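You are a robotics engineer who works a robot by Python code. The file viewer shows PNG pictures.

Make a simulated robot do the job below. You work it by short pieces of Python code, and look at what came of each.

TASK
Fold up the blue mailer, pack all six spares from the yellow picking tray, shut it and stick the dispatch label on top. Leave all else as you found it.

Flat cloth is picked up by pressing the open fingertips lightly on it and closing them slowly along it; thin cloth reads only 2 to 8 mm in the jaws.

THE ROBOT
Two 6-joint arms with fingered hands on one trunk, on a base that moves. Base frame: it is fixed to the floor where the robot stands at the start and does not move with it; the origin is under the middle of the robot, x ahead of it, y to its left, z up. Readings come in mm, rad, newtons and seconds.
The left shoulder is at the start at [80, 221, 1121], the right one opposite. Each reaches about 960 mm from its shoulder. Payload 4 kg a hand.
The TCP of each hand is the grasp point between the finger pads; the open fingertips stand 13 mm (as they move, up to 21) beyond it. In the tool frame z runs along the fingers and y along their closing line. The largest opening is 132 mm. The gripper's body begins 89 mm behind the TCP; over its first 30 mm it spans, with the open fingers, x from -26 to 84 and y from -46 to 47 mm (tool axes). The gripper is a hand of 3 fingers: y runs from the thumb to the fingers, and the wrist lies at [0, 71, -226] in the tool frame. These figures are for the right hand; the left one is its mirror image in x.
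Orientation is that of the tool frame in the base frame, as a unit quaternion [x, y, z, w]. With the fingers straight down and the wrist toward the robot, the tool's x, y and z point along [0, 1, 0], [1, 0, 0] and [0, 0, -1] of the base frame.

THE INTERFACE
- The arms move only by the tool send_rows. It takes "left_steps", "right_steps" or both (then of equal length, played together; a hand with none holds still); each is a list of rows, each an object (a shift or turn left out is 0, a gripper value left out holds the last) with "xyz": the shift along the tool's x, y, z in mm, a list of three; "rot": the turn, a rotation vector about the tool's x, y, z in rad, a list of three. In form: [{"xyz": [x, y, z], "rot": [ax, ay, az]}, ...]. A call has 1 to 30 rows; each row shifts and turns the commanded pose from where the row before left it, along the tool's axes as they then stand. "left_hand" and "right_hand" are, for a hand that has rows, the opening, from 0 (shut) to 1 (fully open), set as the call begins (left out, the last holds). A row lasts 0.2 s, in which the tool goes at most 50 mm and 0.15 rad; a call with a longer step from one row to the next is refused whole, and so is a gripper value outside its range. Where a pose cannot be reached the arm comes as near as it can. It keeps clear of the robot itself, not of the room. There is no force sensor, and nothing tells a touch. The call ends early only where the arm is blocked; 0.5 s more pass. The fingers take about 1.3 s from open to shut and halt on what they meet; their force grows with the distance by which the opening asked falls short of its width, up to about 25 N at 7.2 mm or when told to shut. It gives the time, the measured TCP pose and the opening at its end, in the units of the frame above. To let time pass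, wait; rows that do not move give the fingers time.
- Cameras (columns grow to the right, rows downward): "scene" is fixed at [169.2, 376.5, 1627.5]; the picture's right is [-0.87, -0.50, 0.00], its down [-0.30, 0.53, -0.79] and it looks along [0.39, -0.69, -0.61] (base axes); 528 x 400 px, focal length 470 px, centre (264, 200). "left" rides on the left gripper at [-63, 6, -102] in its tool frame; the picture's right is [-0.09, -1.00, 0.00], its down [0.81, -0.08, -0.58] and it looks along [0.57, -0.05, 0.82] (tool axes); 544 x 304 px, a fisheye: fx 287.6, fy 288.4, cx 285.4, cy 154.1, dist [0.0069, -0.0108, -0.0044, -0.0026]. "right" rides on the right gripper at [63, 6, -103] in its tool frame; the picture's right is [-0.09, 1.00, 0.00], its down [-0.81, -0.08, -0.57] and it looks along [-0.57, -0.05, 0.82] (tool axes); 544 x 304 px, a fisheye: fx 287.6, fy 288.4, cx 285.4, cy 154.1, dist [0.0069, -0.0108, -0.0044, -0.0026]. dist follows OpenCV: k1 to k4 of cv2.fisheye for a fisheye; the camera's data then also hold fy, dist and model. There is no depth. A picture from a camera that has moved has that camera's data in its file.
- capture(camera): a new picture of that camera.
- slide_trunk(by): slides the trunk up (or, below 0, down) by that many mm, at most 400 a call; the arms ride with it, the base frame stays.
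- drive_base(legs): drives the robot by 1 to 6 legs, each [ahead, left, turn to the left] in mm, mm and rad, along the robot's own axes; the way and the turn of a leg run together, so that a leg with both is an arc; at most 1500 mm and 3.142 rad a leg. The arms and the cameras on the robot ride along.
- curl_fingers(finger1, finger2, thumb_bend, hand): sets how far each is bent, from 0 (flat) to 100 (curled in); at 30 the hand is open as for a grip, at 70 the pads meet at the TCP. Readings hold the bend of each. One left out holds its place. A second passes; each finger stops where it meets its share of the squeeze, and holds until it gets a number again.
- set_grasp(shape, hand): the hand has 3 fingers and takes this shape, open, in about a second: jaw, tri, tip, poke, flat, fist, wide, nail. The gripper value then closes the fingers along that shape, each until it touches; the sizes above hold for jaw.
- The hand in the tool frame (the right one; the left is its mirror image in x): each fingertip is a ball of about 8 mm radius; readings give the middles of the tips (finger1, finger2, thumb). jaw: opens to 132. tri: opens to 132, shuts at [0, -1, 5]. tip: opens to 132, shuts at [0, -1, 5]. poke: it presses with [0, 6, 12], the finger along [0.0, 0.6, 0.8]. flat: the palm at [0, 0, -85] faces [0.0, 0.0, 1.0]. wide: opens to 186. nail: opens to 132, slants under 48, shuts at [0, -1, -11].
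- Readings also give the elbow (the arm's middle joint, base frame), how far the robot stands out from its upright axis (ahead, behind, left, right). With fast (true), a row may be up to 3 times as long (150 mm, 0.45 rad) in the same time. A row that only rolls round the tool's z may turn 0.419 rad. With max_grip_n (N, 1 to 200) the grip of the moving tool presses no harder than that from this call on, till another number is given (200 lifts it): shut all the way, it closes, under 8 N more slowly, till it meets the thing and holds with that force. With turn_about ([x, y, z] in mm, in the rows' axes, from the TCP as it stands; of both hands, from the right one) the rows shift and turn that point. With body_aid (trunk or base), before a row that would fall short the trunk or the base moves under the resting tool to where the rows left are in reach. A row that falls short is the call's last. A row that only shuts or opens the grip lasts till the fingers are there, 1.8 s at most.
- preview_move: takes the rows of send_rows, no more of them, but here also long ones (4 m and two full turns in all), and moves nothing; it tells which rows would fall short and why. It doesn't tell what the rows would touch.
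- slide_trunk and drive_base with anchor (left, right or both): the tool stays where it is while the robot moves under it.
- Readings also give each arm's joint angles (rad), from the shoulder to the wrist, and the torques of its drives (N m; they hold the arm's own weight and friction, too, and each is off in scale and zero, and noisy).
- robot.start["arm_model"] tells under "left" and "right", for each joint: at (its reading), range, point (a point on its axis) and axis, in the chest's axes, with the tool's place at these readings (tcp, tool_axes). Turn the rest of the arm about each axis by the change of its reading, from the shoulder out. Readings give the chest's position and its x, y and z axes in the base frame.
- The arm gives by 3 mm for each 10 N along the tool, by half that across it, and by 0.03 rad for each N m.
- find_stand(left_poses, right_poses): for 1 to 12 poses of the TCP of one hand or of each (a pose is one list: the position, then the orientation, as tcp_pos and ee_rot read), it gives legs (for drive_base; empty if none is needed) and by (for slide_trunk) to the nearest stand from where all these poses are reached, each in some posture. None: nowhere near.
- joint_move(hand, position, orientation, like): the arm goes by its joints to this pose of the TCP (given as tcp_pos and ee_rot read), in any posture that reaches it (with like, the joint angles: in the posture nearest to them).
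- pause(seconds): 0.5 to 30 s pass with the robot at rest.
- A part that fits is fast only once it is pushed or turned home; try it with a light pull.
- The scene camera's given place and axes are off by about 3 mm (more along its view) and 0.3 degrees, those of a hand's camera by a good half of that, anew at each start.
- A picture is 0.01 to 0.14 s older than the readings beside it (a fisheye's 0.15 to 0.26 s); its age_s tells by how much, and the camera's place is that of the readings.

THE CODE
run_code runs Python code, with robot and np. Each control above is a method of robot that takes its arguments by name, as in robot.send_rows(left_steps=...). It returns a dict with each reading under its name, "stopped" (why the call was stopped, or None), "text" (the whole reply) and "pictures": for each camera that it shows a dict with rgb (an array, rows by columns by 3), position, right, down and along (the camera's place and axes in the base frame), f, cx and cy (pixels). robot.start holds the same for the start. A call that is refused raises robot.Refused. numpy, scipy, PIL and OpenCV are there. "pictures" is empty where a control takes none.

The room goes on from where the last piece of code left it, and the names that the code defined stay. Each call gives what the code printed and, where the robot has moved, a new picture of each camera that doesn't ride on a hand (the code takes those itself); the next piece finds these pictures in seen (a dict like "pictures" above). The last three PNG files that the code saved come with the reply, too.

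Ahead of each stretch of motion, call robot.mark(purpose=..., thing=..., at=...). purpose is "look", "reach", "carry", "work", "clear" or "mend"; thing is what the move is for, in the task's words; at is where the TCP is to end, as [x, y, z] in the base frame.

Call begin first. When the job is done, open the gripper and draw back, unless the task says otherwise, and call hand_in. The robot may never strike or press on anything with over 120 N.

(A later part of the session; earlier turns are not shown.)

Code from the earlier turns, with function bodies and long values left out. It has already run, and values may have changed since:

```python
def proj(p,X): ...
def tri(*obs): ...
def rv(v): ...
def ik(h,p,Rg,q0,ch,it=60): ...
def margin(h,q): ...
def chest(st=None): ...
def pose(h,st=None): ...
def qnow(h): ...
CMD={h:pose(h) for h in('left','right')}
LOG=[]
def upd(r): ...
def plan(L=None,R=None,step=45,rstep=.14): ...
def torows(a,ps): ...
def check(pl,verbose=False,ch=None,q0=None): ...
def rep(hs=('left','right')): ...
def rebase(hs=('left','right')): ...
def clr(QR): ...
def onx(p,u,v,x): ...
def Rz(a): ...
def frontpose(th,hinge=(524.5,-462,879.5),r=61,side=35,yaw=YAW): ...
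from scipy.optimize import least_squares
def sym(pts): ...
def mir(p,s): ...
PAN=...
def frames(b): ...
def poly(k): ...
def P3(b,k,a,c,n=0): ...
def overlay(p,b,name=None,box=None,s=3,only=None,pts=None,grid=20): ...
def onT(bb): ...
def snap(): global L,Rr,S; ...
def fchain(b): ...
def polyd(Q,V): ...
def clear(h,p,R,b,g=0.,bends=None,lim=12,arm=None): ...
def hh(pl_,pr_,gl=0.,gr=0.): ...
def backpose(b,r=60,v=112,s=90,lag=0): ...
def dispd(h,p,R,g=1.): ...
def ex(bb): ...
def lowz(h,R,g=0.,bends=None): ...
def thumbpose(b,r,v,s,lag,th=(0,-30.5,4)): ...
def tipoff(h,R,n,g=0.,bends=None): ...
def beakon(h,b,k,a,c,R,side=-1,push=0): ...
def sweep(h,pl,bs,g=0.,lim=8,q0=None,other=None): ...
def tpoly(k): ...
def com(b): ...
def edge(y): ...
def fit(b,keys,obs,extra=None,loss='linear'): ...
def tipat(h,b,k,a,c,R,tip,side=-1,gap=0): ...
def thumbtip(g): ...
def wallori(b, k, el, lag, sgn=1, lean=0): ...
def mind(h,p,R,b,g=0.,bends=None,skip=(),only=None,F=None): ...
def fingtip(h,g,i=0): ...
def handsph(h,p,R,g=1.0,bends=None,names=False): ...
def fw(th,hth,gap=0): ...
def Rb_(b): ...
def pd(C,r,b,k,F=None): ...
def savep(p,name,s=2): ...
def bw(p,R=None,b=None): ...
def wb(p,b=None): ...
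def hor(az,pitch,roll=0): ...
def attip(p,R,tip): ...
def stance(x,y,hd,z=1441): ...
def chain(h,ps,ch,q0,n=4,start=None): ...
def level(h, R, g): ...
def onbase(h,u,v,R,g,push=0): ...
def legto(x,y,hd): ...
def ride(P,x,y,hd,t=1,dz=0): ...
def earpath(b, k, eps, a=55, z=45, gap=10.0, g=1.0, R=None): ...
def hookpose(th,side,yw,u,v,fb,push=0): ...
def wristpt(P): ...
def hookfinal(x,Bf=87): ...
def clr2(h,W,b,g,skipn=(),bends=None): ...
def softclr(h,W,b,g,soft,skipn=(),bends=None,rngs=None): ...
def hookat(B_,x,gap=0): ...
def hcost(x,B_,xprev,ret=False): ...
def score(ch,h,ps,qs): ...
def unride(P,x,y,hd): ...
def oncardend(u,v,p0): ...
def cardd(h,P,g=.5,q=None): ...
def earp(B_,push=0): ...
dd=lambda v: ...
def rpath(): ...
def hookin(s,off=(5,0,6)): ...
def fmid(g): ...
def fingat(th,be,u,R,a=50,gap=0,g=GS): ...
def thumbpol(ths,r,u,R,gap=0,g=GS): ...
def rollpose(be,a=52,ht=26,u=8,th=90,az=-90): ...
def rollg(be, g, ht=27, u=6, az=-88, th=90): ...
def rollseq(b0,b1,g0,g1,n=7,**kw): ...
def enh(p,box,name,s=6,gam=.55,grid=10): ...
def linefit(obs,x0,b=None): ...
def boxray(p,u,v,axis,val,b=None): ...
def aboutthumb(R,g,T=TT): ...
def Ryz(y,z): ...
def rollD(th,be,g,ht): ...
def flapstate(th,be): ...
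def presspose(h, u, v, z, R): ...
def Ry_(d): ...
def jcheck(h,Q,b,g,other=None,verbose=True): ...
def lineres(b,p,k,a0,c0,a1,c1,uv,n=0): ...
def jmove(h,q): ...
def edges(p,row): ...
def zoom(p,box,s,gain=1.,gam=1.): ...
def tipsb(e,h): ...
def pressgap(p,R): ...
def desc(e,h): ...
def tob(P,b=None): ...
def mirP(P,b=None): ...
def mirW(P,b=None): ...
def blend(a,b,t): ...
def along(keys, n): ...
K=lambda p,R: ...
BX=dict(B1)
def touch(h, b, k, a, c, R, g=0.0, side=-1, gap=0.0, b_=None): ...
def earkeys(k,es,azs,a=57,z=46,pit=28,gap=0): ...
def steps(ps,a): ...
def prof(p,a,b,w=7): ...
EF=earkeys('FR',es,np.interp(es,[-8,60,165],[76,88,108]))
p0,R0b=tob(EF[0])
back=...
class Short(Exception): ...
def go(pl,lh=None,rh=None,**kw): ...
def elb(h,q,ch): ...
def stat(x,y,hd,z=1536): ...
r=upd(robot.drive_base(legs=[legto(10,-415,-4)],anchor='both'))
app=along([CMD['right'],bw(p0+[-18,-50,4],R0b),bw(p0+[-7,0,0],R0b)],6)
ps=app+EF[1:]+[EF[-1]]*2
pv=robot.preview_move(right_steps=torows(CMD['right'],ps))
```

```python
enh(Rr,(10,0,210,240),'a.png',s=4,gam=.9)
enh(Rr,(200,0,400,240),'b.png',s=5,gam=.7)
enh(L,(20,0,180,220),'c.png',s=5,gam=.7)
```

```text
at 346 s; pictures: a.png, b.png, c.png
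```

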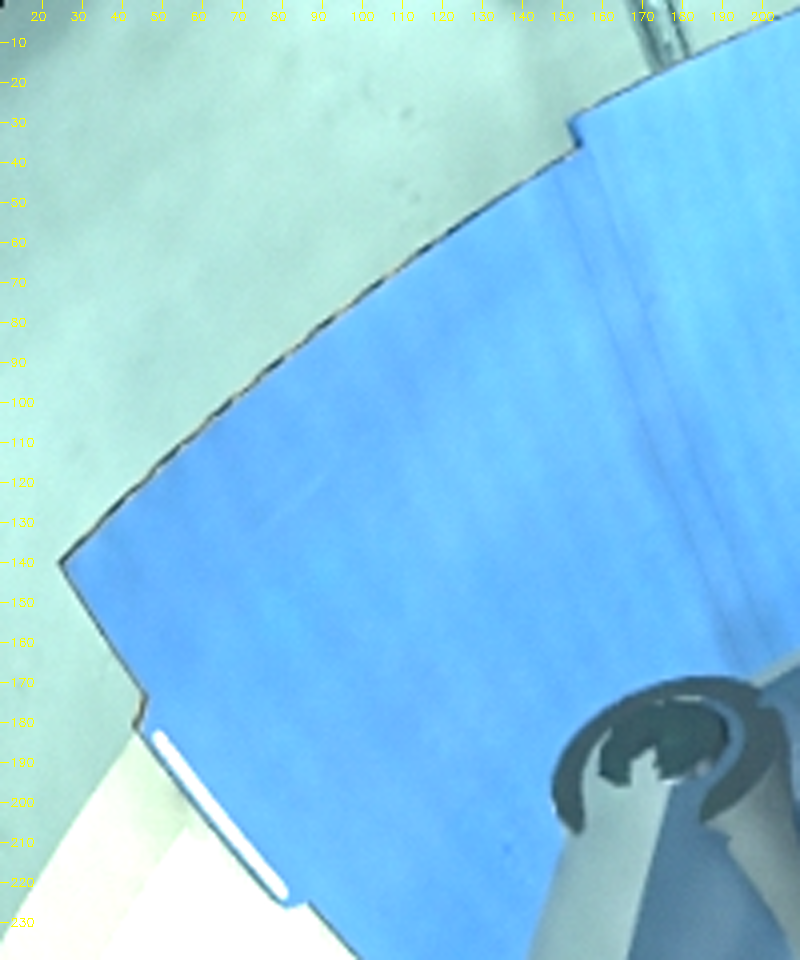

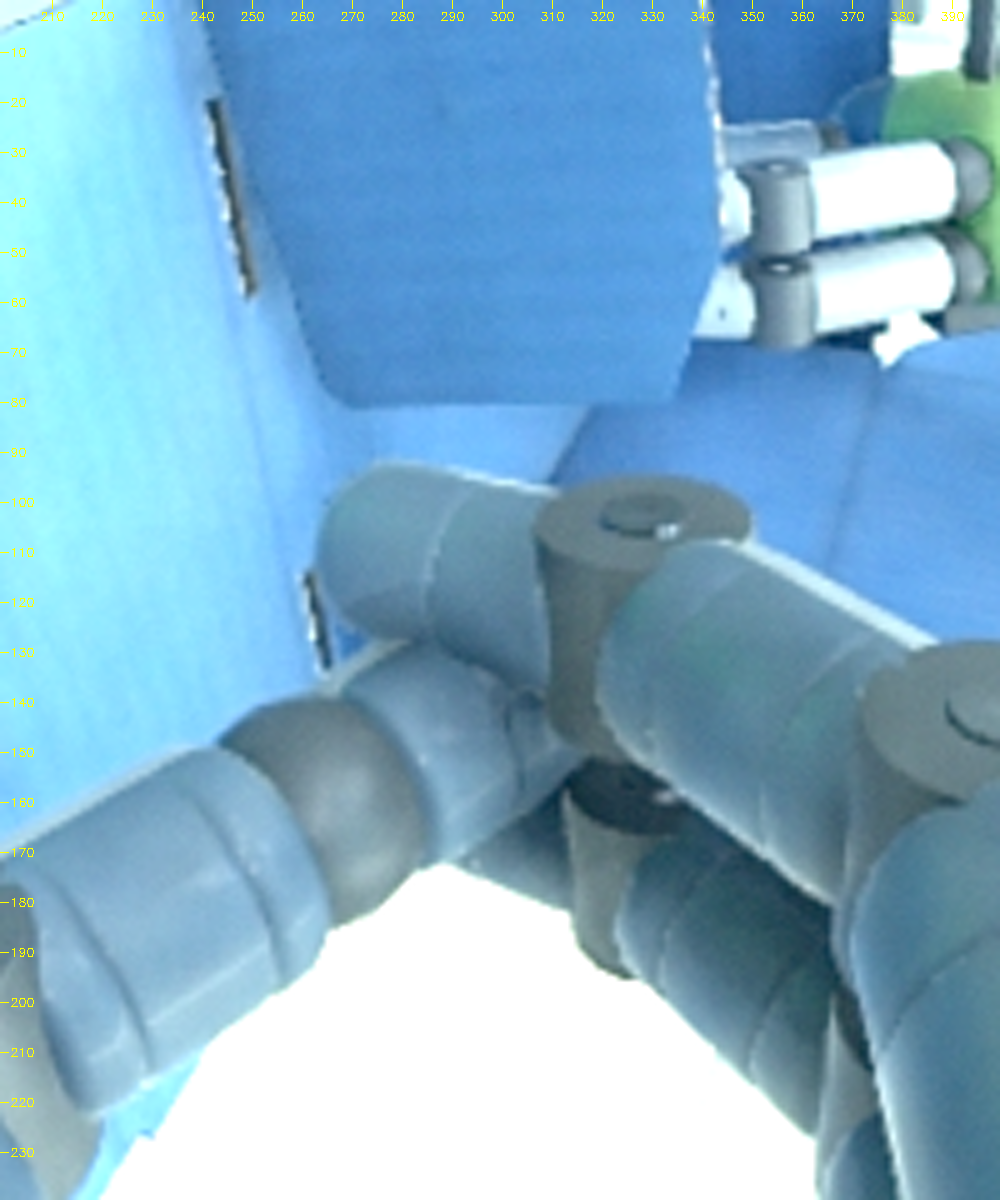

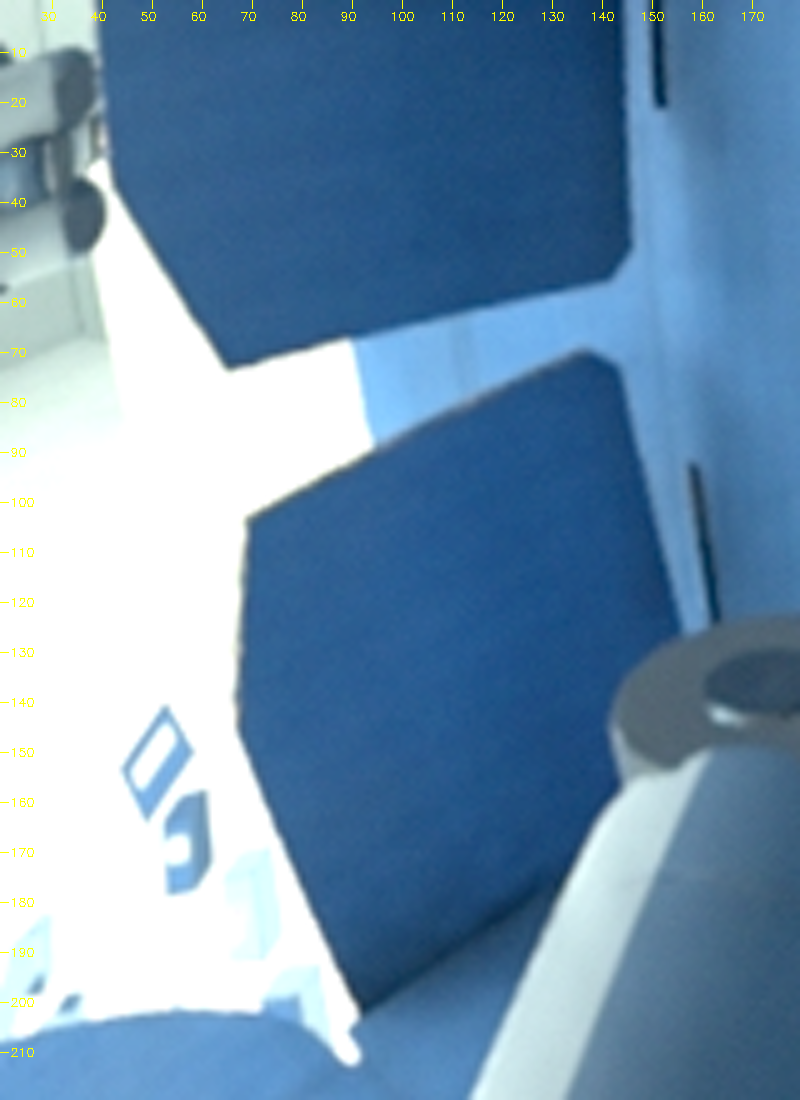

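```python
pts=dict(IRc=(25,140),IRe=(46,173.5),IRe2=(86,225.5),tab=(43.5,181),step=(152,30),IRh=(148,42),IRh2=(194,162),SRh=(158,38),SRh2=(202,157),stepR=(230,227),sl1=(242.2,19.5),sl2=(250,59),sl3=(261.3,114),cr=(252,95),cr0=(233.5,5),edgeT=(12,228),edgeT2=(43,184),edgeU=(28,238),edgeU2=(57,207))
for k_,uv in pts.items(): print(k_,boxray(Rr,*uv,2,1.2 if not k_.startswith('edge') else -1.3))
print('L slots',boxray(L,151.4,21,2,1.2),boxray(L,158.2,92.5,2,1.2))
for nm,a,b_ in[('FRtop',(65.3,73.3),(334.5,79.5)),('FRknee',(42,36),(343,52)),('FRbot',(146,49),(263.5,76)),('FRbot2',(142,55.5),(269,81))]:
    X,e=tri((L,*a),(Rr,*b_));print(nm,wb(X).round(1),e)
```

```text
IRc [ -66.1 -294.     1.2]
IRe [ -49.9 -293.9    1.2]
IRe2 [ -18.7 -293.4    1.2]
tab [ -48.4 -296.6    1.2]
step [ -74.9 -215.1    1.2]
IRh [ -70.3 -219.8    1.2]
IRh2 [   7.9 -217.5    1.2]
SRh [ -69.7 -212.7    1.2]
SRh2 [  10.3 -209.6    1.2]
stepR [  83.8 -209.7    1.2]
sl1 [ -55.2 -129.3    1.2]
sl2 [ -22.7 -128.5    1.2]
sl3 [  28.9 -127.1    1.2]
cr [   5.6 -135.8    1.2]
cr0 [ -68.3 -137.3    1.2]
edgeT [ -44.1 -319.9   -1.3]
edgeT2 [ -46.5 -297.1   -1.3]
edgeU [ -35.6 -317.5   -1.3]
edgeU2 [ -34.5 -298.2   -1.3]
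L slots [ -23.6 -120.     1.2] [  28.1 -118.6    1.2]
FRtop [  -6.  -121.6   64.9] [0.9, 0.9]
FRknee [ -31.3 -130.4   74.1] [0.6, 0.6]
FRbot [  -4.9 -121.1    6.3] [0.2, 0.2]
FRbot2 [  -0.9 -120.9   10.2] [0.7, 0.7]
at 346 s; pictures: none, as the robot has not moved
```

```python
def adj(p,x):
    q=dict(p);R=rv(np.array(x[3:6]));c=np.array(p['position'],float)
    q['position']=c+np.array(x[:3])
    for k_ in('right','down','along'):q[k_]=R@np.array(p[k_],float)
    return q
def fit2(b,keys,cams,obs,sp=1.5,sr=.006,prior=None):
    # obs: (cam index, panel, a, c, n, u, v); cameras may shift within their noise
    x0=np.r_[[b[k] for k in keys],np.zeros(6*len(cams))];nk=len(keys);prior=prior or {}
    def parts(x): return dict(b,**dict(zip(keys,x[:nk]))),[adj(c,x[nk+6*i:nk+6*i+6]) for i,c in enumerate(cams)]
    def res(x):
        bb,cs=parts(x);F=frames(bb);r=[proj(cs[i],F[k][0]+F[k][1]@np.array([a,c,n],float))[0]-[u,v] for i,k,a,c,n,u,v in obs]
        return np.r_[np.concatenate(r)/1.2,[(x[j]-x0[j])/prior.get(k,100) for j,k in enumerate(keys)],x[nk:]/np.tile([sp]*3+[sr]*3,len(cams))]
    s=least_squares(res,x0,loss='soft_l1',x_scale=np.r_[np.ones(nk),np.tile([1]*3+[.003]*3,len(cams))]);bb,cs=parts(s.x)
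    print({k:round(float(bb[k]),1) for k in keys},'res',(1.2*np.linalg.norm(s.fun[:2*len(obs)].reshape(-1,2),axis=1)).round(1),'cam',s.x[nk:].reshape(-1,6).round(3).tolist());return bb,cs
obs=[(0,'base',-76,-288.3,1.2,25,140),(0,'base',-81.5,-207.5,1.2,152,30),(0,'base',81.5,-207.5,1.2,230,227),(0,'base',-62,-121.5,1.2,242.2,19.5),(0,'base',-29,-121.5,1.2,250,59),(0,'base',29,-121.5,1.2,261.3,114),
(0,'lid',160,-116.5,1.2,504,207),(0,'B',79.5,118,0,375,70),
(1,'base',-29,-121.5,1.2,151.4,21),(1,'base',29,-121.5,1.2,158.2,92.5),(1,'B',79.5,-119,0,89.5,211),(1,'base',59,119,2,486,299),(1,'base',33,119,2,514,269),
(0,'FR',77,-62,0,334.5,79.5),(1,'FR',77,-62,0,65.3,73.3),(0,'FR',77,-7,0,269,81),(1,'FR',77,-7,0,142,55.5),(1,'BR',77,62,0,68.7,103),(1,'BR',77,7,0,137,69.5)]
bb,cs=fit2(BX,['x','y','yaw','F','B','FR','BR','lid'],[Rr,L],obs)
for nm,a,b_ in[('FRtop',(65.3,73.3),(334.5,79.5)),('FRknee',(42,36),(343,52)),('FRbot',(146,49),(263.5,76)),('FRbot2',(142,55.5),(269,81))]:
    X,e=tri((cs[1],*a),(cs[0],*b_));print(nm,wb(X,bb).round(1),e)
print(boxray(cs[1],67,146,1,-124.,bb),boxray(cs[1],68.7,103,1,-124.,bb),boxray(cs[1],143.5,73.5,1,-124.,bb),boxray(cs[1],91.5,202,1,-124.,bb))
for uv in[(28,238),(57,207),(12,228),(43,184)]:print('table edge',boxray(cs[0],*uv,2,-1.3,bb))
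overlay(S,bb,'a.png',box=(180,60,390,280),s=5)
```

```text
{'x': 573.4, 'y': -426.8, 'yaw': -10.5, 'F': 85.8, 'B': 85.5, 'FR': 94.6, 'BR': 87.8, 'lid': 0.7} res [0.3 1.5 1.6 3.5 3.2 2.5 1.  2.3 2.4 3.7 2.9 0.9 0.7 0.1 1.1 1.2 0.8 0.5 0.6] cam [[-0.24, -0.201, 1.242, 0.0, -0.003, 0.001], [0.24, 0.202, 3.349, 0.002, 0.001, -0.0]]
FRtop [ -10.6 -118.4   67.3] [0.3, 0.3]
FRknee [ -36.3 -126.9   76.5] [0.1, 0.1]
FRbot [  -9.5 -118.2    8.6] [0.2, 0.2]
FRbot2 [  -5.5 -118.1   12.5] [0.3, 0.3]
[  36.3 -124.    78. ] [   9.5 -124.    68.2] [   9.  -124.     9.9] [  86.3 -124.    76.4]
table edge [ -45.8 -312.9   -1.3]
table edge [ -44.1 -293.4   -1.3]
table edge [ -54.5 -315.1   -1.3]
table edge [ -56.3 -292.    -1.3]
at 346 s; pictures: a.png
```

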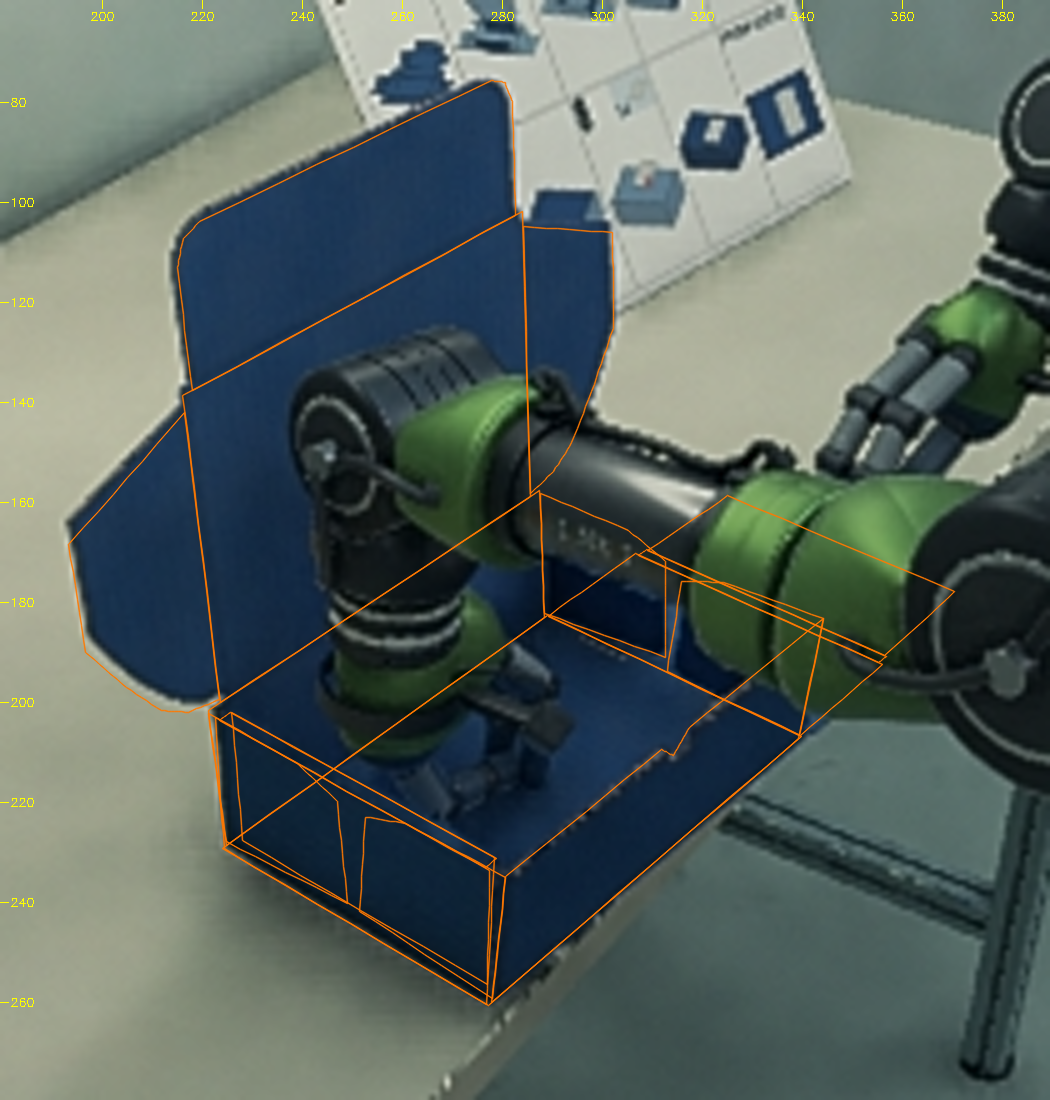

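```python
BX=dict(bb,FR=93.,BR=89.)
G=.55
def thp(p,az,pit,g=G): return bw(*attip(p,hor(az,pit),thumbtip(g)))
pre=[bw([-45,-262,80],hor(84,18)),bw([-66,-300,76],hor(82,12)),thp([-78,-318,5],80,6),thp([-74,-312,-15],80,4),thp([-64,-276,-15],80,3)]
up=[thp(p_,az,pit) for p_,az,pit in[([-60,-270,16],80,2),([-44,-250,52],82,0),([-22,-222,80],85,-4),([-3,-190,95],87,-8),([6,-162,92],88,-10),([6,-143,68],88,-10),([6,-137.5,45],88,-6),([6,-136.5,28],88,-2)]]
pl1=plan(R=pre,step=40);pl2={'right':up}
q=qnow('right');ch=chest()
for P in pl1['right']+up:
    q,e=ik('right',*P,q,ch);print(wb(P[0]).round(),'m%.2f'%margin('right',q),elb('right',q,ch)[:2].round(),clear('right',*P,BX,G,lim=14,arm=q),round(cardd('right',P,G,(q,ch))))
print(steps(up,pre[-1]),len(pl1['right']))
print(robot.preview_move(right_steps=torows(CMD['right'],pl1['right']+up))['text'])
```

```text
[ -39. -240.   76.] m0.39 [ 144. -253.] [] 285
[ -45. -262.   80.] m0.36 [ 145. -259.] [] 289
[ -55. -281.   78.] m0.35 [ 142. -264.] [] 296
[ -66. -300.   76.] m0.33 [ 141. -269.] [] 304
[ -78. -318.   49.] m0.38 [ 149. -286.] [] 309
[ -74. -314.   29.] m0.45 [ 164. -299.] [] 302
[ -64. -279.   29.] m0.50 [ 163. -286.] ['IR:thtip 6o'] 294
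[ -61. -273.   60.] m0.42 [ 151. -275.] ['IR:thm -4i'] 296
[ -45. -255.   96.] m0.36 [ 156. -272.] [] 286
[ -23. -230.  123.] m0.34 [ 177. -276.] [] 268
[  -4. -201.  138.] m0.36 [ 199. -277.] [] 252
[   6. -175.  134.] m0.41 [ 214. -274.] [] 240
[   6. -156.  110.] m0.49 [ 226. -272.] ['BR:thtip 8o'] 232
[   6. -147.   88.] m0.55 [ 229. -269.] ['FR:thtip 12o', 'BR:thtip 2o'] 228
[   6. -143.   72.] m0.60 [ 228. -266.] ['FR:thtip 11o', 'BR:thtip 1o', 'OR:thp 4i', 'SR:thp 10i', 'IR:thp 13i', 'table:thp 6'] 225
(np.float64(43.4), np.float64(0.087)) 7
every row is in reach
right fingertips at the last pose, as now bent (base frame): [[541.0, -562.0, 954.0], [564.0, -567.0, 955.0], [551.0, -569.0, 960.0]]
at 349 s; pictures: scene
```

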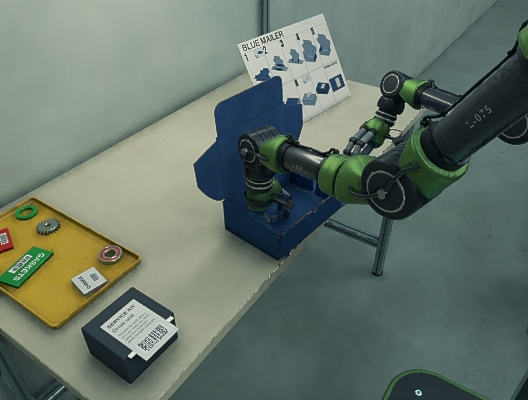

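```python
robot.mark(purpose='reach',thing='right side flap of the blue mailer',at=[float(x) for x in pre[-1][0]])
go(pl1,rh=G);snap();overlay(Rr,BX,'b.png',s=2);print(tipsb(LOG[-1],'right').round(1))
```

```text
right tcp [ 455.8 -687.8  912.7] dev [-3.3  1.2  0.9] rotdev [-0.001, -0.001, -0.003] grip 72.0 q [ 0.65  0.17  0.97  0.76 -1.52 -2.12]
[[ -78.4 -268.3   73.5]
 [ -54.5 -273.2   73.3]
 [ -67.6 -276.6  -15.4]]
at 351 s; pictures: scene, b.png
```

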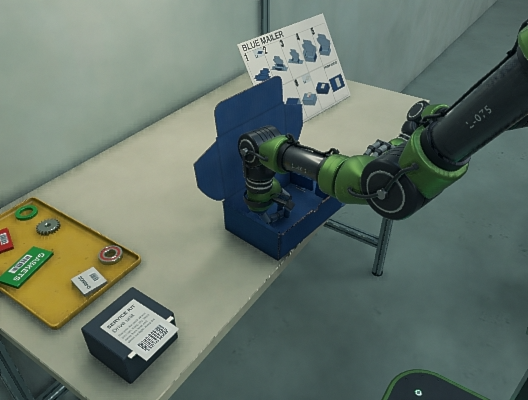

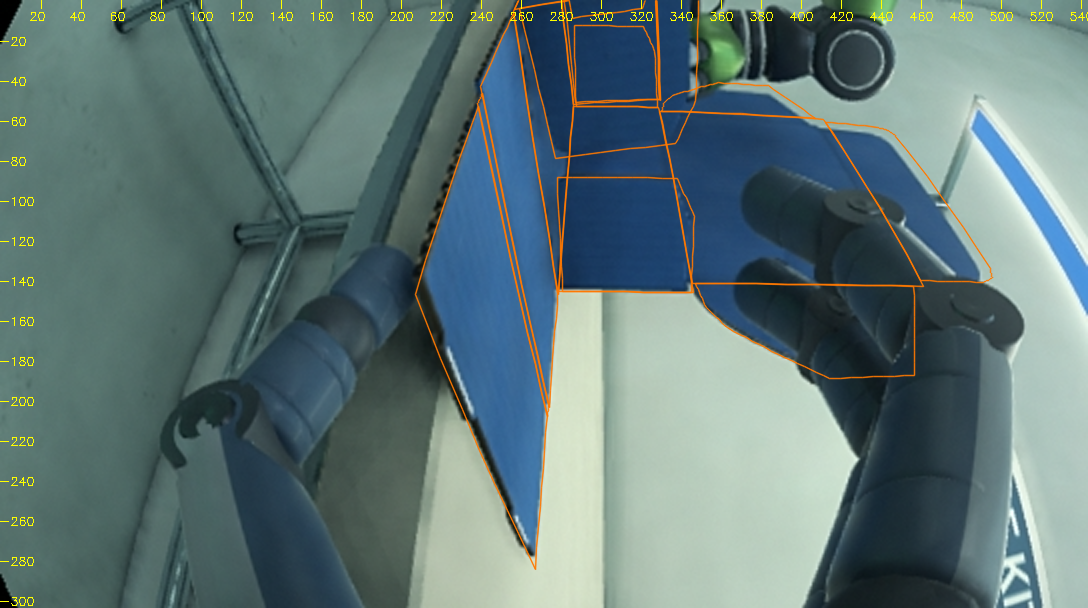

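```python
upk=[thp(p_,az,pit) for p_,az,pit in[([-59,-271,-6],80,3),([-56,-267,18],80,2),([-42,-249,52],82,0),([-22,-222,80],85,-4),([-3,-190,95],87,-8),([6,-162,92],88,-10),([6,-143,68],88,-9),([6,-137.5,45],88,-4),([6,-136.5,30],88,2)]]
up=upk[:1]+along(upk,10)
print(steps(up,CMD['right']))
robot.mark(purpose='work',thing='right side wall of the blue mailer',at=[float(x) for x in up[-1][0]])
go({'right':up});snap();BX.update(OR=90.,SR=3.,IR=8.);overlay(Rr,BX,'b.png',s=2);overlay(L,BX,'c.png',s=2);print(tipsb(LOG[-1],'right').round(1));rep(['left'])
```

```text
(np.float64(26.0), np.float64(0.087))
right tcp [ 553.  -565.   956.3] dev [-0.6  0.5 -0.5] rotdev [-0.002, -0.001, -0.002] grip 76.3 q [ 0.27  0.27  0.96  0.84 -1.43 -1.9 ]
[[  -6.6 -133.   118.2]
 [  17.8 -133.5  117. ]
 [   5.2 -135.6   25.7]]
left tcp [ 583.8 -424.4  894.3] dev [2.4 0.9 6.5] rotdev [-0.013, 0.001, 0.004] grip 0.0 q [-0.25  0.41  1.02 -0.07 -1.43 -1.46]
at 354 s; pictures: scene, b.png, c.png
```

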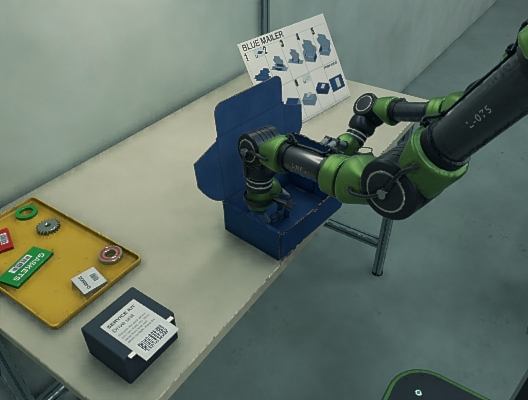

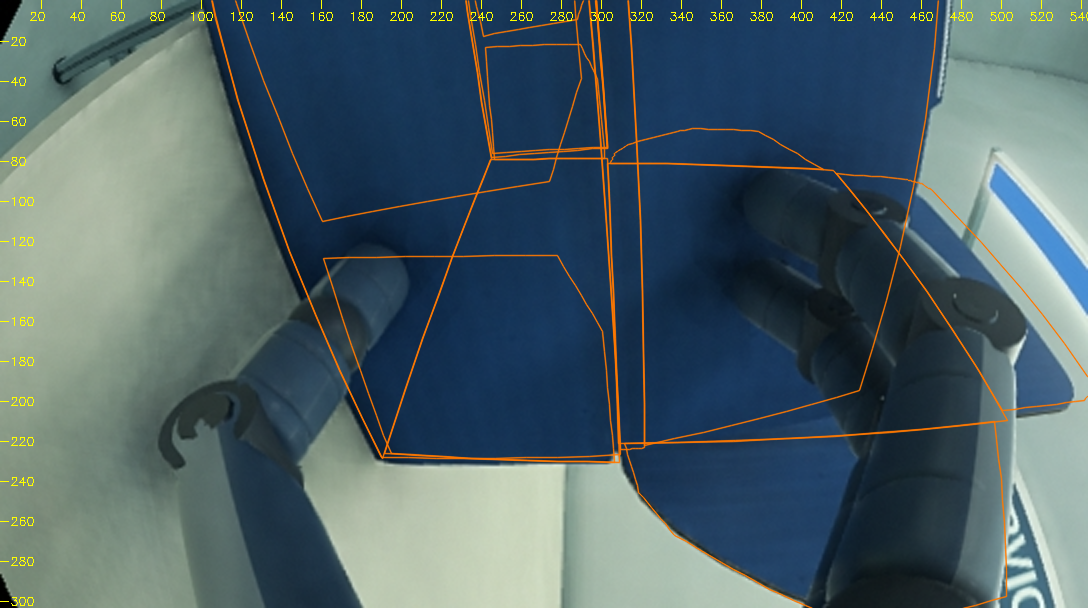

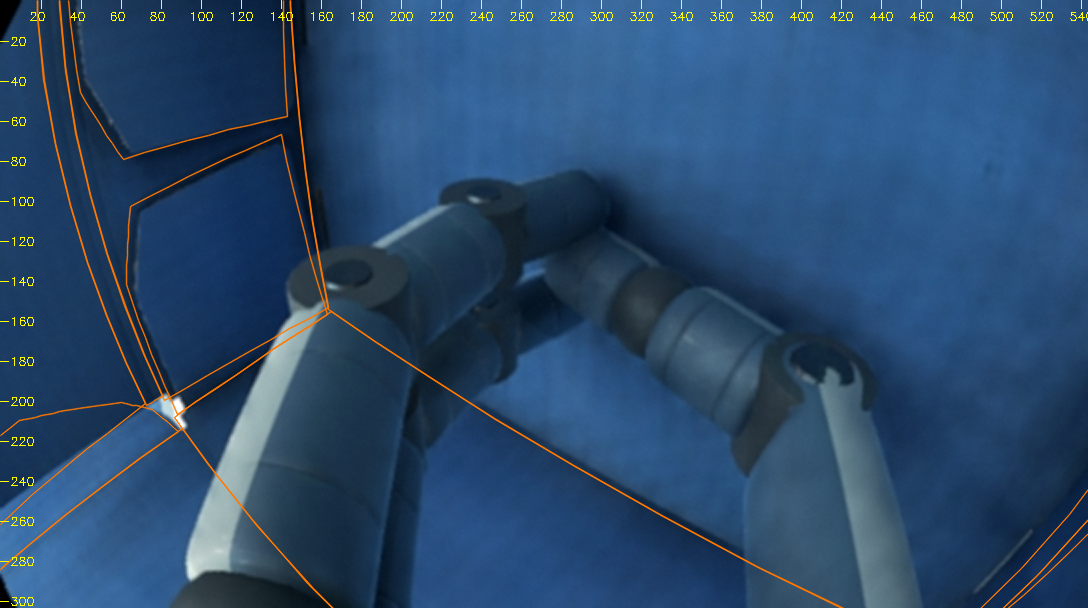

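```python
def rstate(th,be):
    f=flapstate(th,be);return dict(BX,OR=th,SR=f['SL'],IR=f['IL'])
bes=[22,35,48,61,74,87,100];o=[rollg(b_,G,ht=29,th=90.5) for b_ in bes];ps=[mirW(x[0]) for x in o]
q=qnow('right')
for b_,x,P in zip(bes,o,ps):
    q,e=ik('right',*P,q,ch);print(b_,round(x[1]),round(x[2]),wb(P[0]).round(),'m%.2f'%margin('right',q),clear('right',*P,rstate(90.5,b_),G,lim=6,arm=q),hh(pose('left'),P,0.,G))
print(steps(ps,CMD['right']))
if steps(ps,CMD['right'])[1]<.15:
    robot.mark(purpose='work',thing='right side wall of the blue mailer',at=[float(x) for x in ps[-1][0]])
    go({'right':ps});snap();overlay(Rr,rstate(90,100),'b.png',s=2);overlay(L,rstate(90,100),'c.png',s=2);print(tipsb(LOG[-1],'right').round(1));rep(['left'])
```

```text
22 28 8 [   6. -135.   73.] m0.57 ['BR:thtip 1o', 'OR:thtip -0o', 'IR:f1tip -1o'] (115, 'f1p', 'f1tip')
35 28 12 [   6. -132.   73.] m0.56 ['BR:thtip 1o', 'OR:thtip 0o', 'IR:f1tip -1o'] (108, 'f1p', 'f1tip')
48 30 17 [   6. -128.   72.] m0.55 ['BR:thtip 1o', 'OR:thtip -0o', 'IR:f1tip -1o'] (101, 'f1p', 'f1tip')
61 32 22 [   6. -124.   71.] m0.53 ['BR:thtip 1o', 'OR:thtip -0o', 'IR:f1tip -1o'] (92, 'f1p', 'f1tip')
74 37 30 [   7. -118.   70.] m0.49 ['BR:thtip 1o', 'OR:thtip -0o', 'IR:f1tip -1o'] (81, 'f1p', 'f1tip')
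87 44 39 [   7. -112.   66.] m0.44 ['BR:thtip 1o', 'OR:thtip -0o', 'IR:f1tip -1o'] (68, 'f1p', 'f1tip')
100 54 50 [   7. -105.   61.] m0.37 ['BR:thtip 1o', 'OR:thtip -0o', 'IR:f2tip -1o'] (52, 'f1p', 'f1tip')
(np.float64(8.7), np.float64(0.199))
at 354 s; pictures: none, as the robot has not moved
```

```python
bes=[25,45,61,74,84,92,99];o=[rollg(b_,G,ht=29,th=90.5) for b_ in bes];ps=[mirW(x[0]) for x in o];print(steps(ps,CMD['right']))
assert steps(ps,CMD['right'])[1]<.15
robot.mark(purpose='work',thing='right side wall of the blue mailer',at=[float(x) for x in ps[-1][0]])
go({'right':ps});snap();overlay(Rr,rstate(90,99),'b.png',s=2);overlay(L,rstate(90,99),'c.png',s=2);print(tipsb(LOG[-1],'right').round(1));rep(['left'])
```

```text
(np.float64(5.9), np.float64(0.129))
right tcp [ 560.1 -532.8  946.2] dev [-0.9 -0.5  1.9] rotdev [0.002, -0.007, 0.0] grip 71.8 q [-0.09  0.21  1.44  0.01 -1.64 -1.33]
[[  -4.3  -68.6   87.3]
 [  19.8  -70.8   88.4]
 [   5.7 -137.9   31.3]]
left tcp [ 583.7 -423.9  894.3] dev [2.3 1.4 6.5] rotdev [-0.013, 0.001, 0.004] grip 0.0 q [-0.25  0.41  1.02 -0.07 -1.43 -1.46]
at 356 s; pictures: scene, b.png, c.png
```

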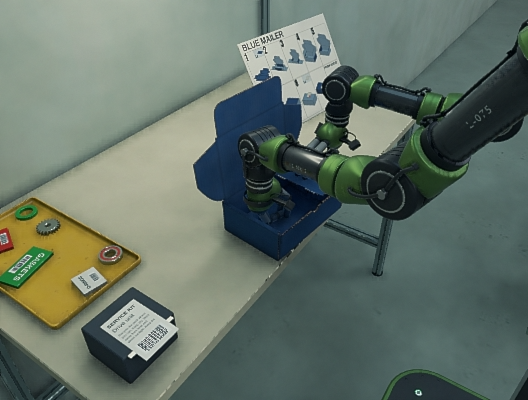

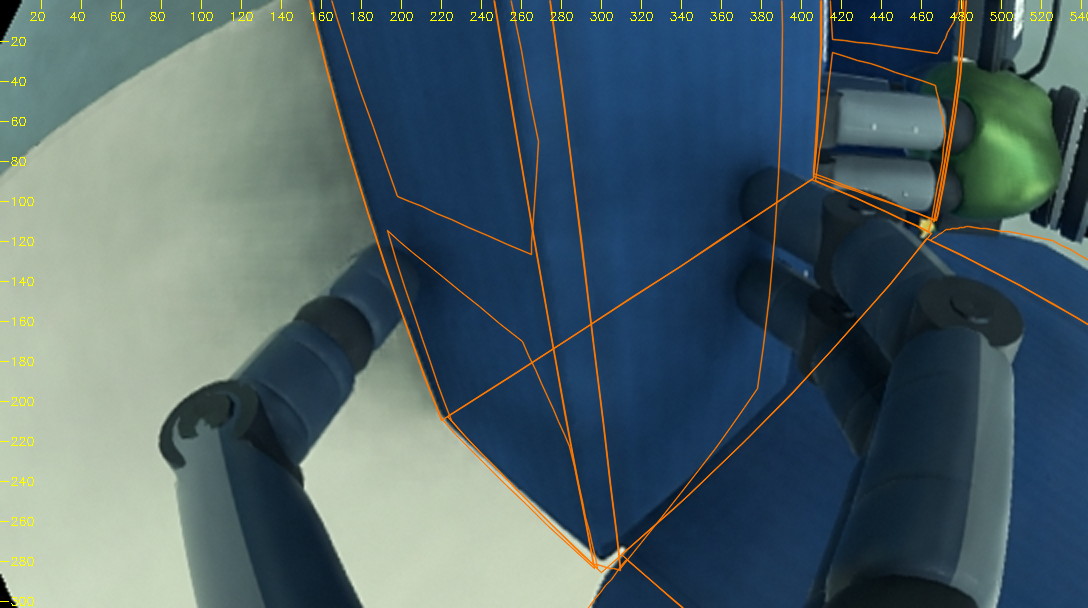

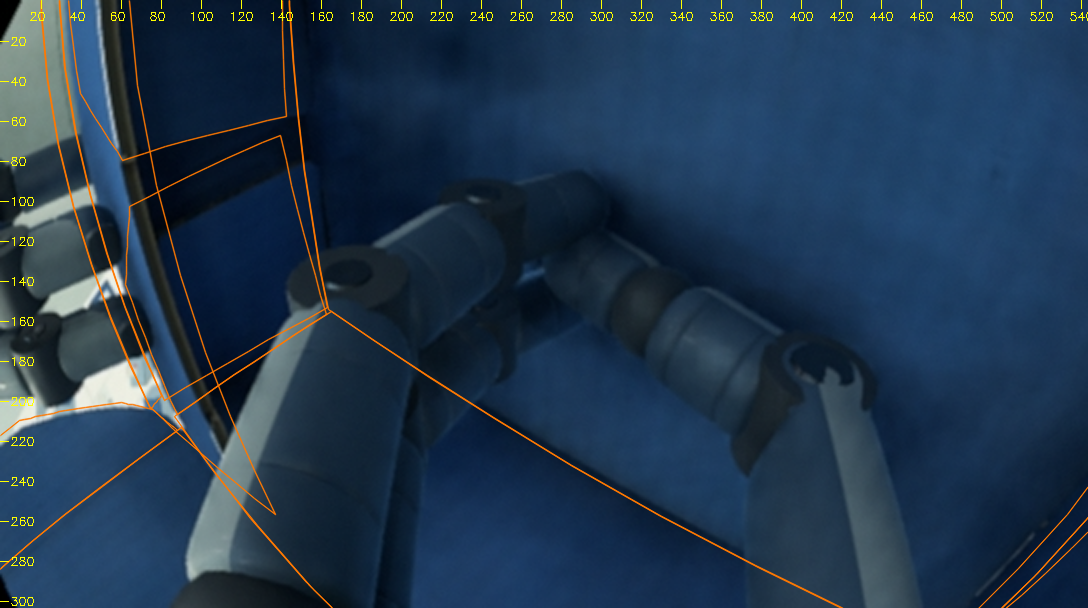

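```python
ps=[mirW(P) for P in rollseq(99,125,.55,.40,ht=29,th=91)];print(steps(ps,CMD['right']));check({'right':ps})
print(hh(pose('left'),ps[-1],0.,.4))
go({'right':ps},rh=.40);snap();overlay(Rr,rstate(90,125),'b.png',s=2);overlay(L,rstate(90,125),'c.png',s=2);print(tipsb(LOG[-1],'right').round(1));rep(['left'])
```

```text
[(52, 51), (52, 53), (50, 54), (50, 56), (50, 57), (49, 59), (48, 60)]
(np.float64(2.0), np.float64(0.038))
right rows 7 margin 0.32 err 0.0 jump 0.04 |q6|min 1.64 elbow zmin 1179 q [-0.17  0.25  1.37 -0.17 -1.68 -1.26]
(57, 'f1p', 'f1d')
right tcp [ 560.3 -533.6  938.2] dev [-0.1  1.1  4.8] rotdev [0.015, -0.005, 0.004] grip 58.3 q [-0.17  0.24  1.4  -0.16 -1.69 -1.27]
[[  -4.1  -69.5   74. ]
 [  19.9  -69.3   72.5]
 [   6.  -133.5   35.1]]
left tcp [ 583.6 -423.9  894.3] dev [2.2 1.4 6.5] rotdev [-0.013, -0.0, 0.006] grip 0.0 q [-0.25  0.41  1.02 -0.07 -1.43 -1.46]
at 358 s; pictures: scene, b.png, c.png
```

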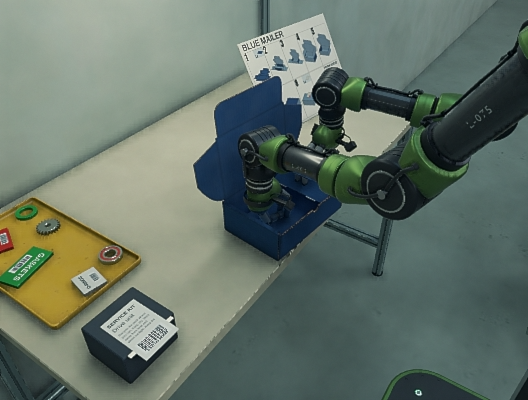

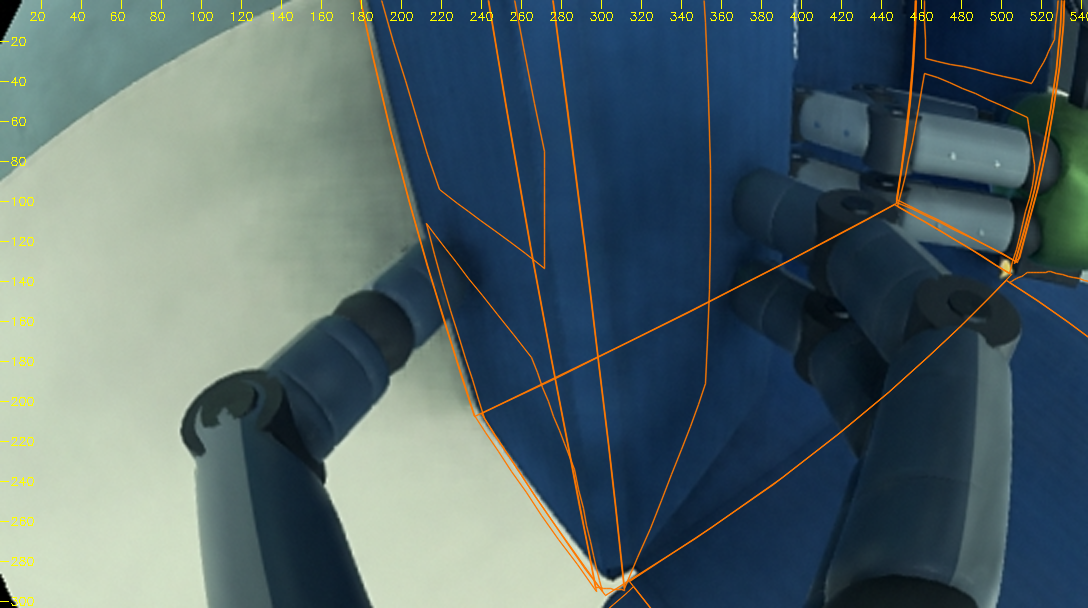

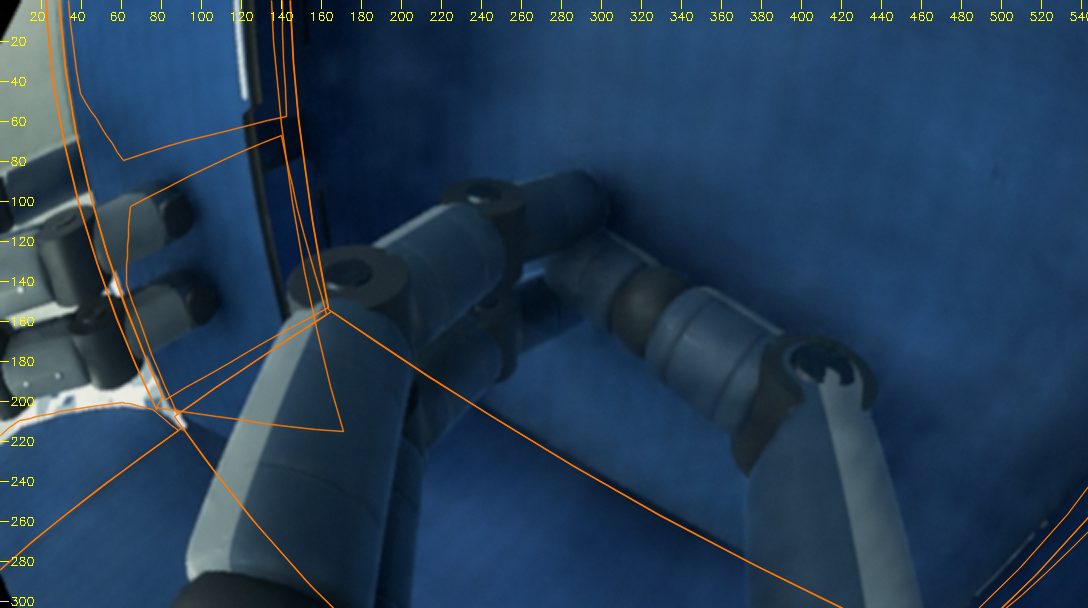

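```python
enh(L,(70,0,200,200),'a.png',s=6,gam=.45)
enh(Rr,(200,150,440,304),'b.png',s=5,gam=.8)
enh(Rr,(200,0,440,154),'c.png',s=5,gam=.9)
```

```text
at 358 s; pictures: a.png, b.png, c.png
```

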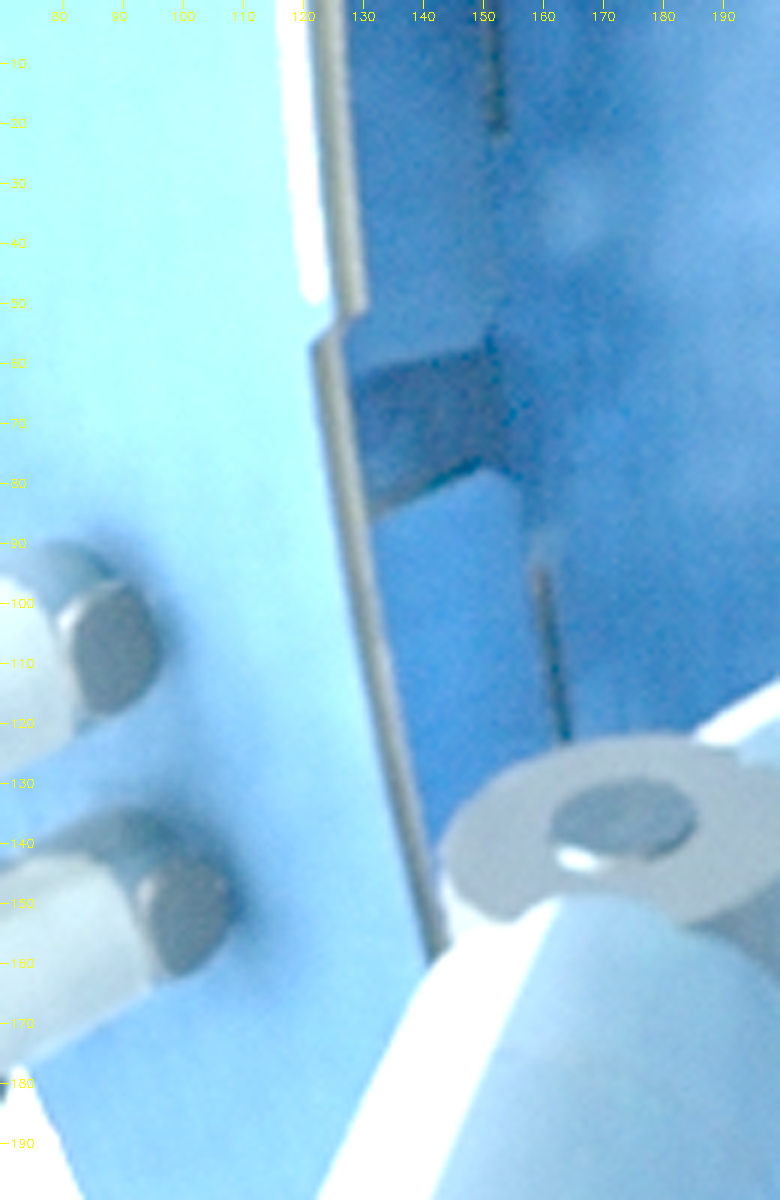

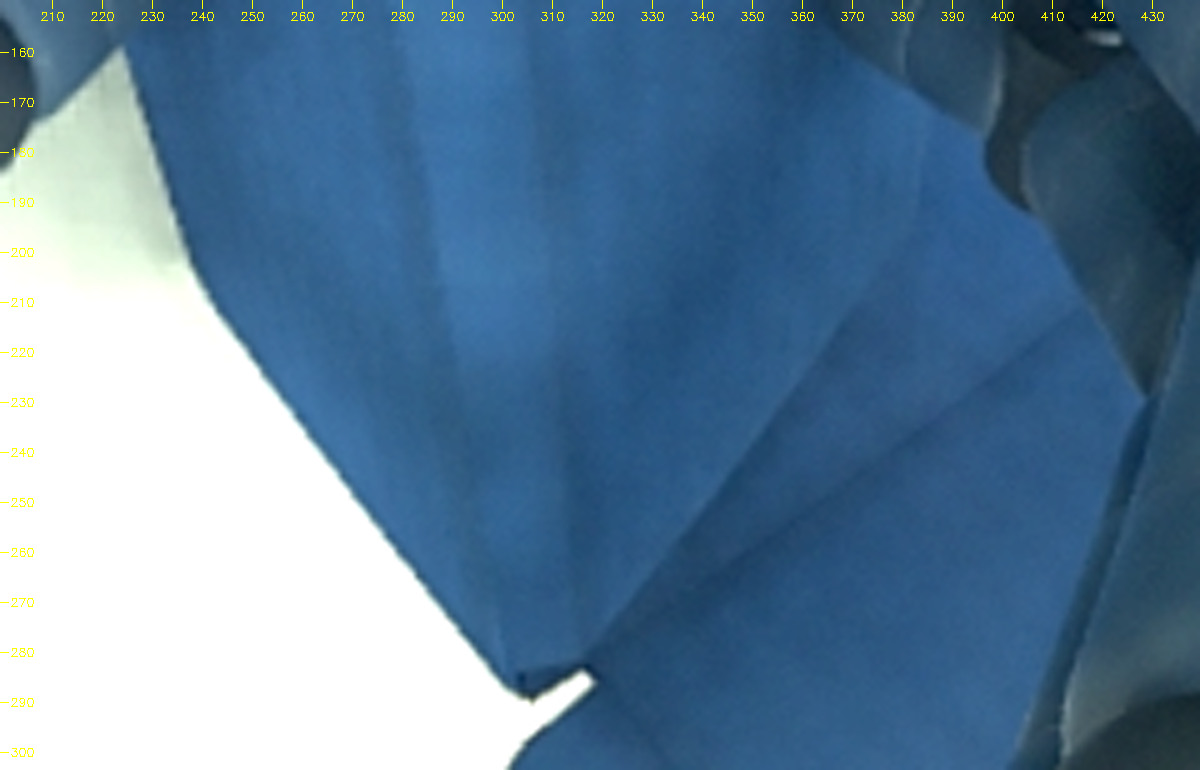

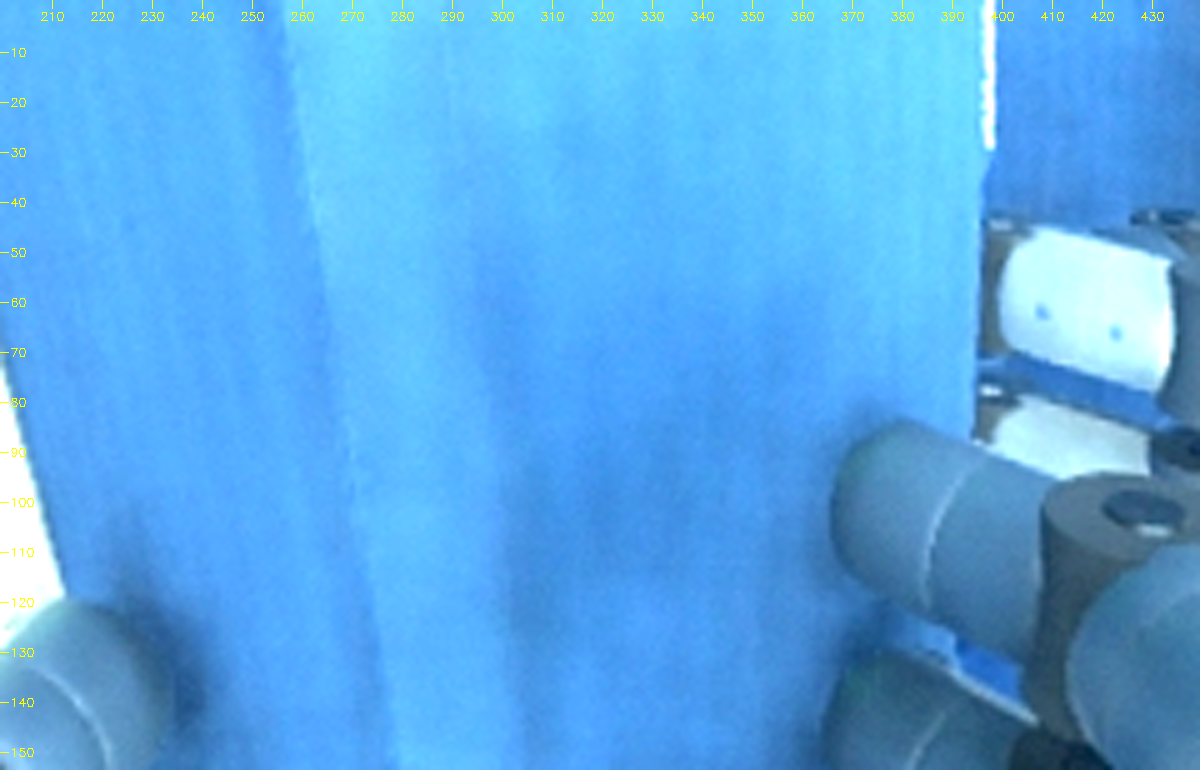

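```python
for k_ in('OL','OR'): PAN[k_]=(PAN[k_][0],PAN[k_][1],PAN[k_][2],[(0,81.5),(78.7,81.5),(78.7,-81.5),(0,-81.5)])
for k_ in('SL','SR'): PAN[k_]=(PAN[k_][0],(78.7,0),PAN[k_][2],PAN[k_][3])
for k_ in('IL','IR'): PAN[k_]=(PAN[k_][0],PAN[k_][1],PAN[k_][2],[(0,77.5),(74.7,76),(74.7,-76),(0,-77.5)])
obs=[(0,'OR',0,81.5,-1.2,238,203),(0,'OR',79.5,81.5,-1.2,301,286.5),(0,'IR',0,77.5,-1.2,316,282),(0,'IR',74.7,76,-1.2,383,195),(0,'IR',77,-25,-1.2,398,32),(0,'B',79.5,-118,0,318,286),(0,'B',79.5,119,0,502,134),
(1,'base',-25,-121.5,1.2,152,22.5),(1,'base',25,-121.5,1.2,159.5,92.5),(1,'IR',77,-26,-1.2,125,52),(1,'base',55,119,2,486,299),(1,'base',29,119,2,514,269),(1,'FR',77,-7,1.2,149,57.5),(1,'BR',77,7,1.2,150.5,77.5)]
bb,cs=fit2(rstate(92,115),['x','y','yaw','OR','SR','IR','FR','BR','B'],[Rr,L],obs,prior=dict(B=1.5,yaw=1,x=3,y=3))
overlay(cs[0],bb,'b.png',s=2);overlay(cs[1],bb,'c.png',s=2)
print(wb((bb['x'],bb['y'],882.8)),wb(tipsb(LOG[-1],'right')@frames(BX)['base'][1].T+frames(BX)['base'][0],bb).round(1))
```

```text
{'x': 573.6, 'y': -425.5, 'yaw': -11.1, 'OR': 90.2, 'SR': 68.7, 'IR': 41.0, 'FR': 100.5, 'BR': 101.1, 'B': 85.3} res [0.5 3.  1.5 2.3 0.8 1.3 2.5 1.7 1.9 6.4 0.4 2.  2.9 0.3] cam [[0.754, -2.375, -0.201, 0.003, -0.002, -0.007], [-0.805, 1.246, 3.248, -0.001, 0.006, 0.002]]
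[-0.11  1.36  0.  ] [[  -3.3  -70.9   74. ]
 [  20.7  -70.5   72.5]
 [   7.4 -134.8   35.1]]
at 358 s; pictures: b.png, c.png
```

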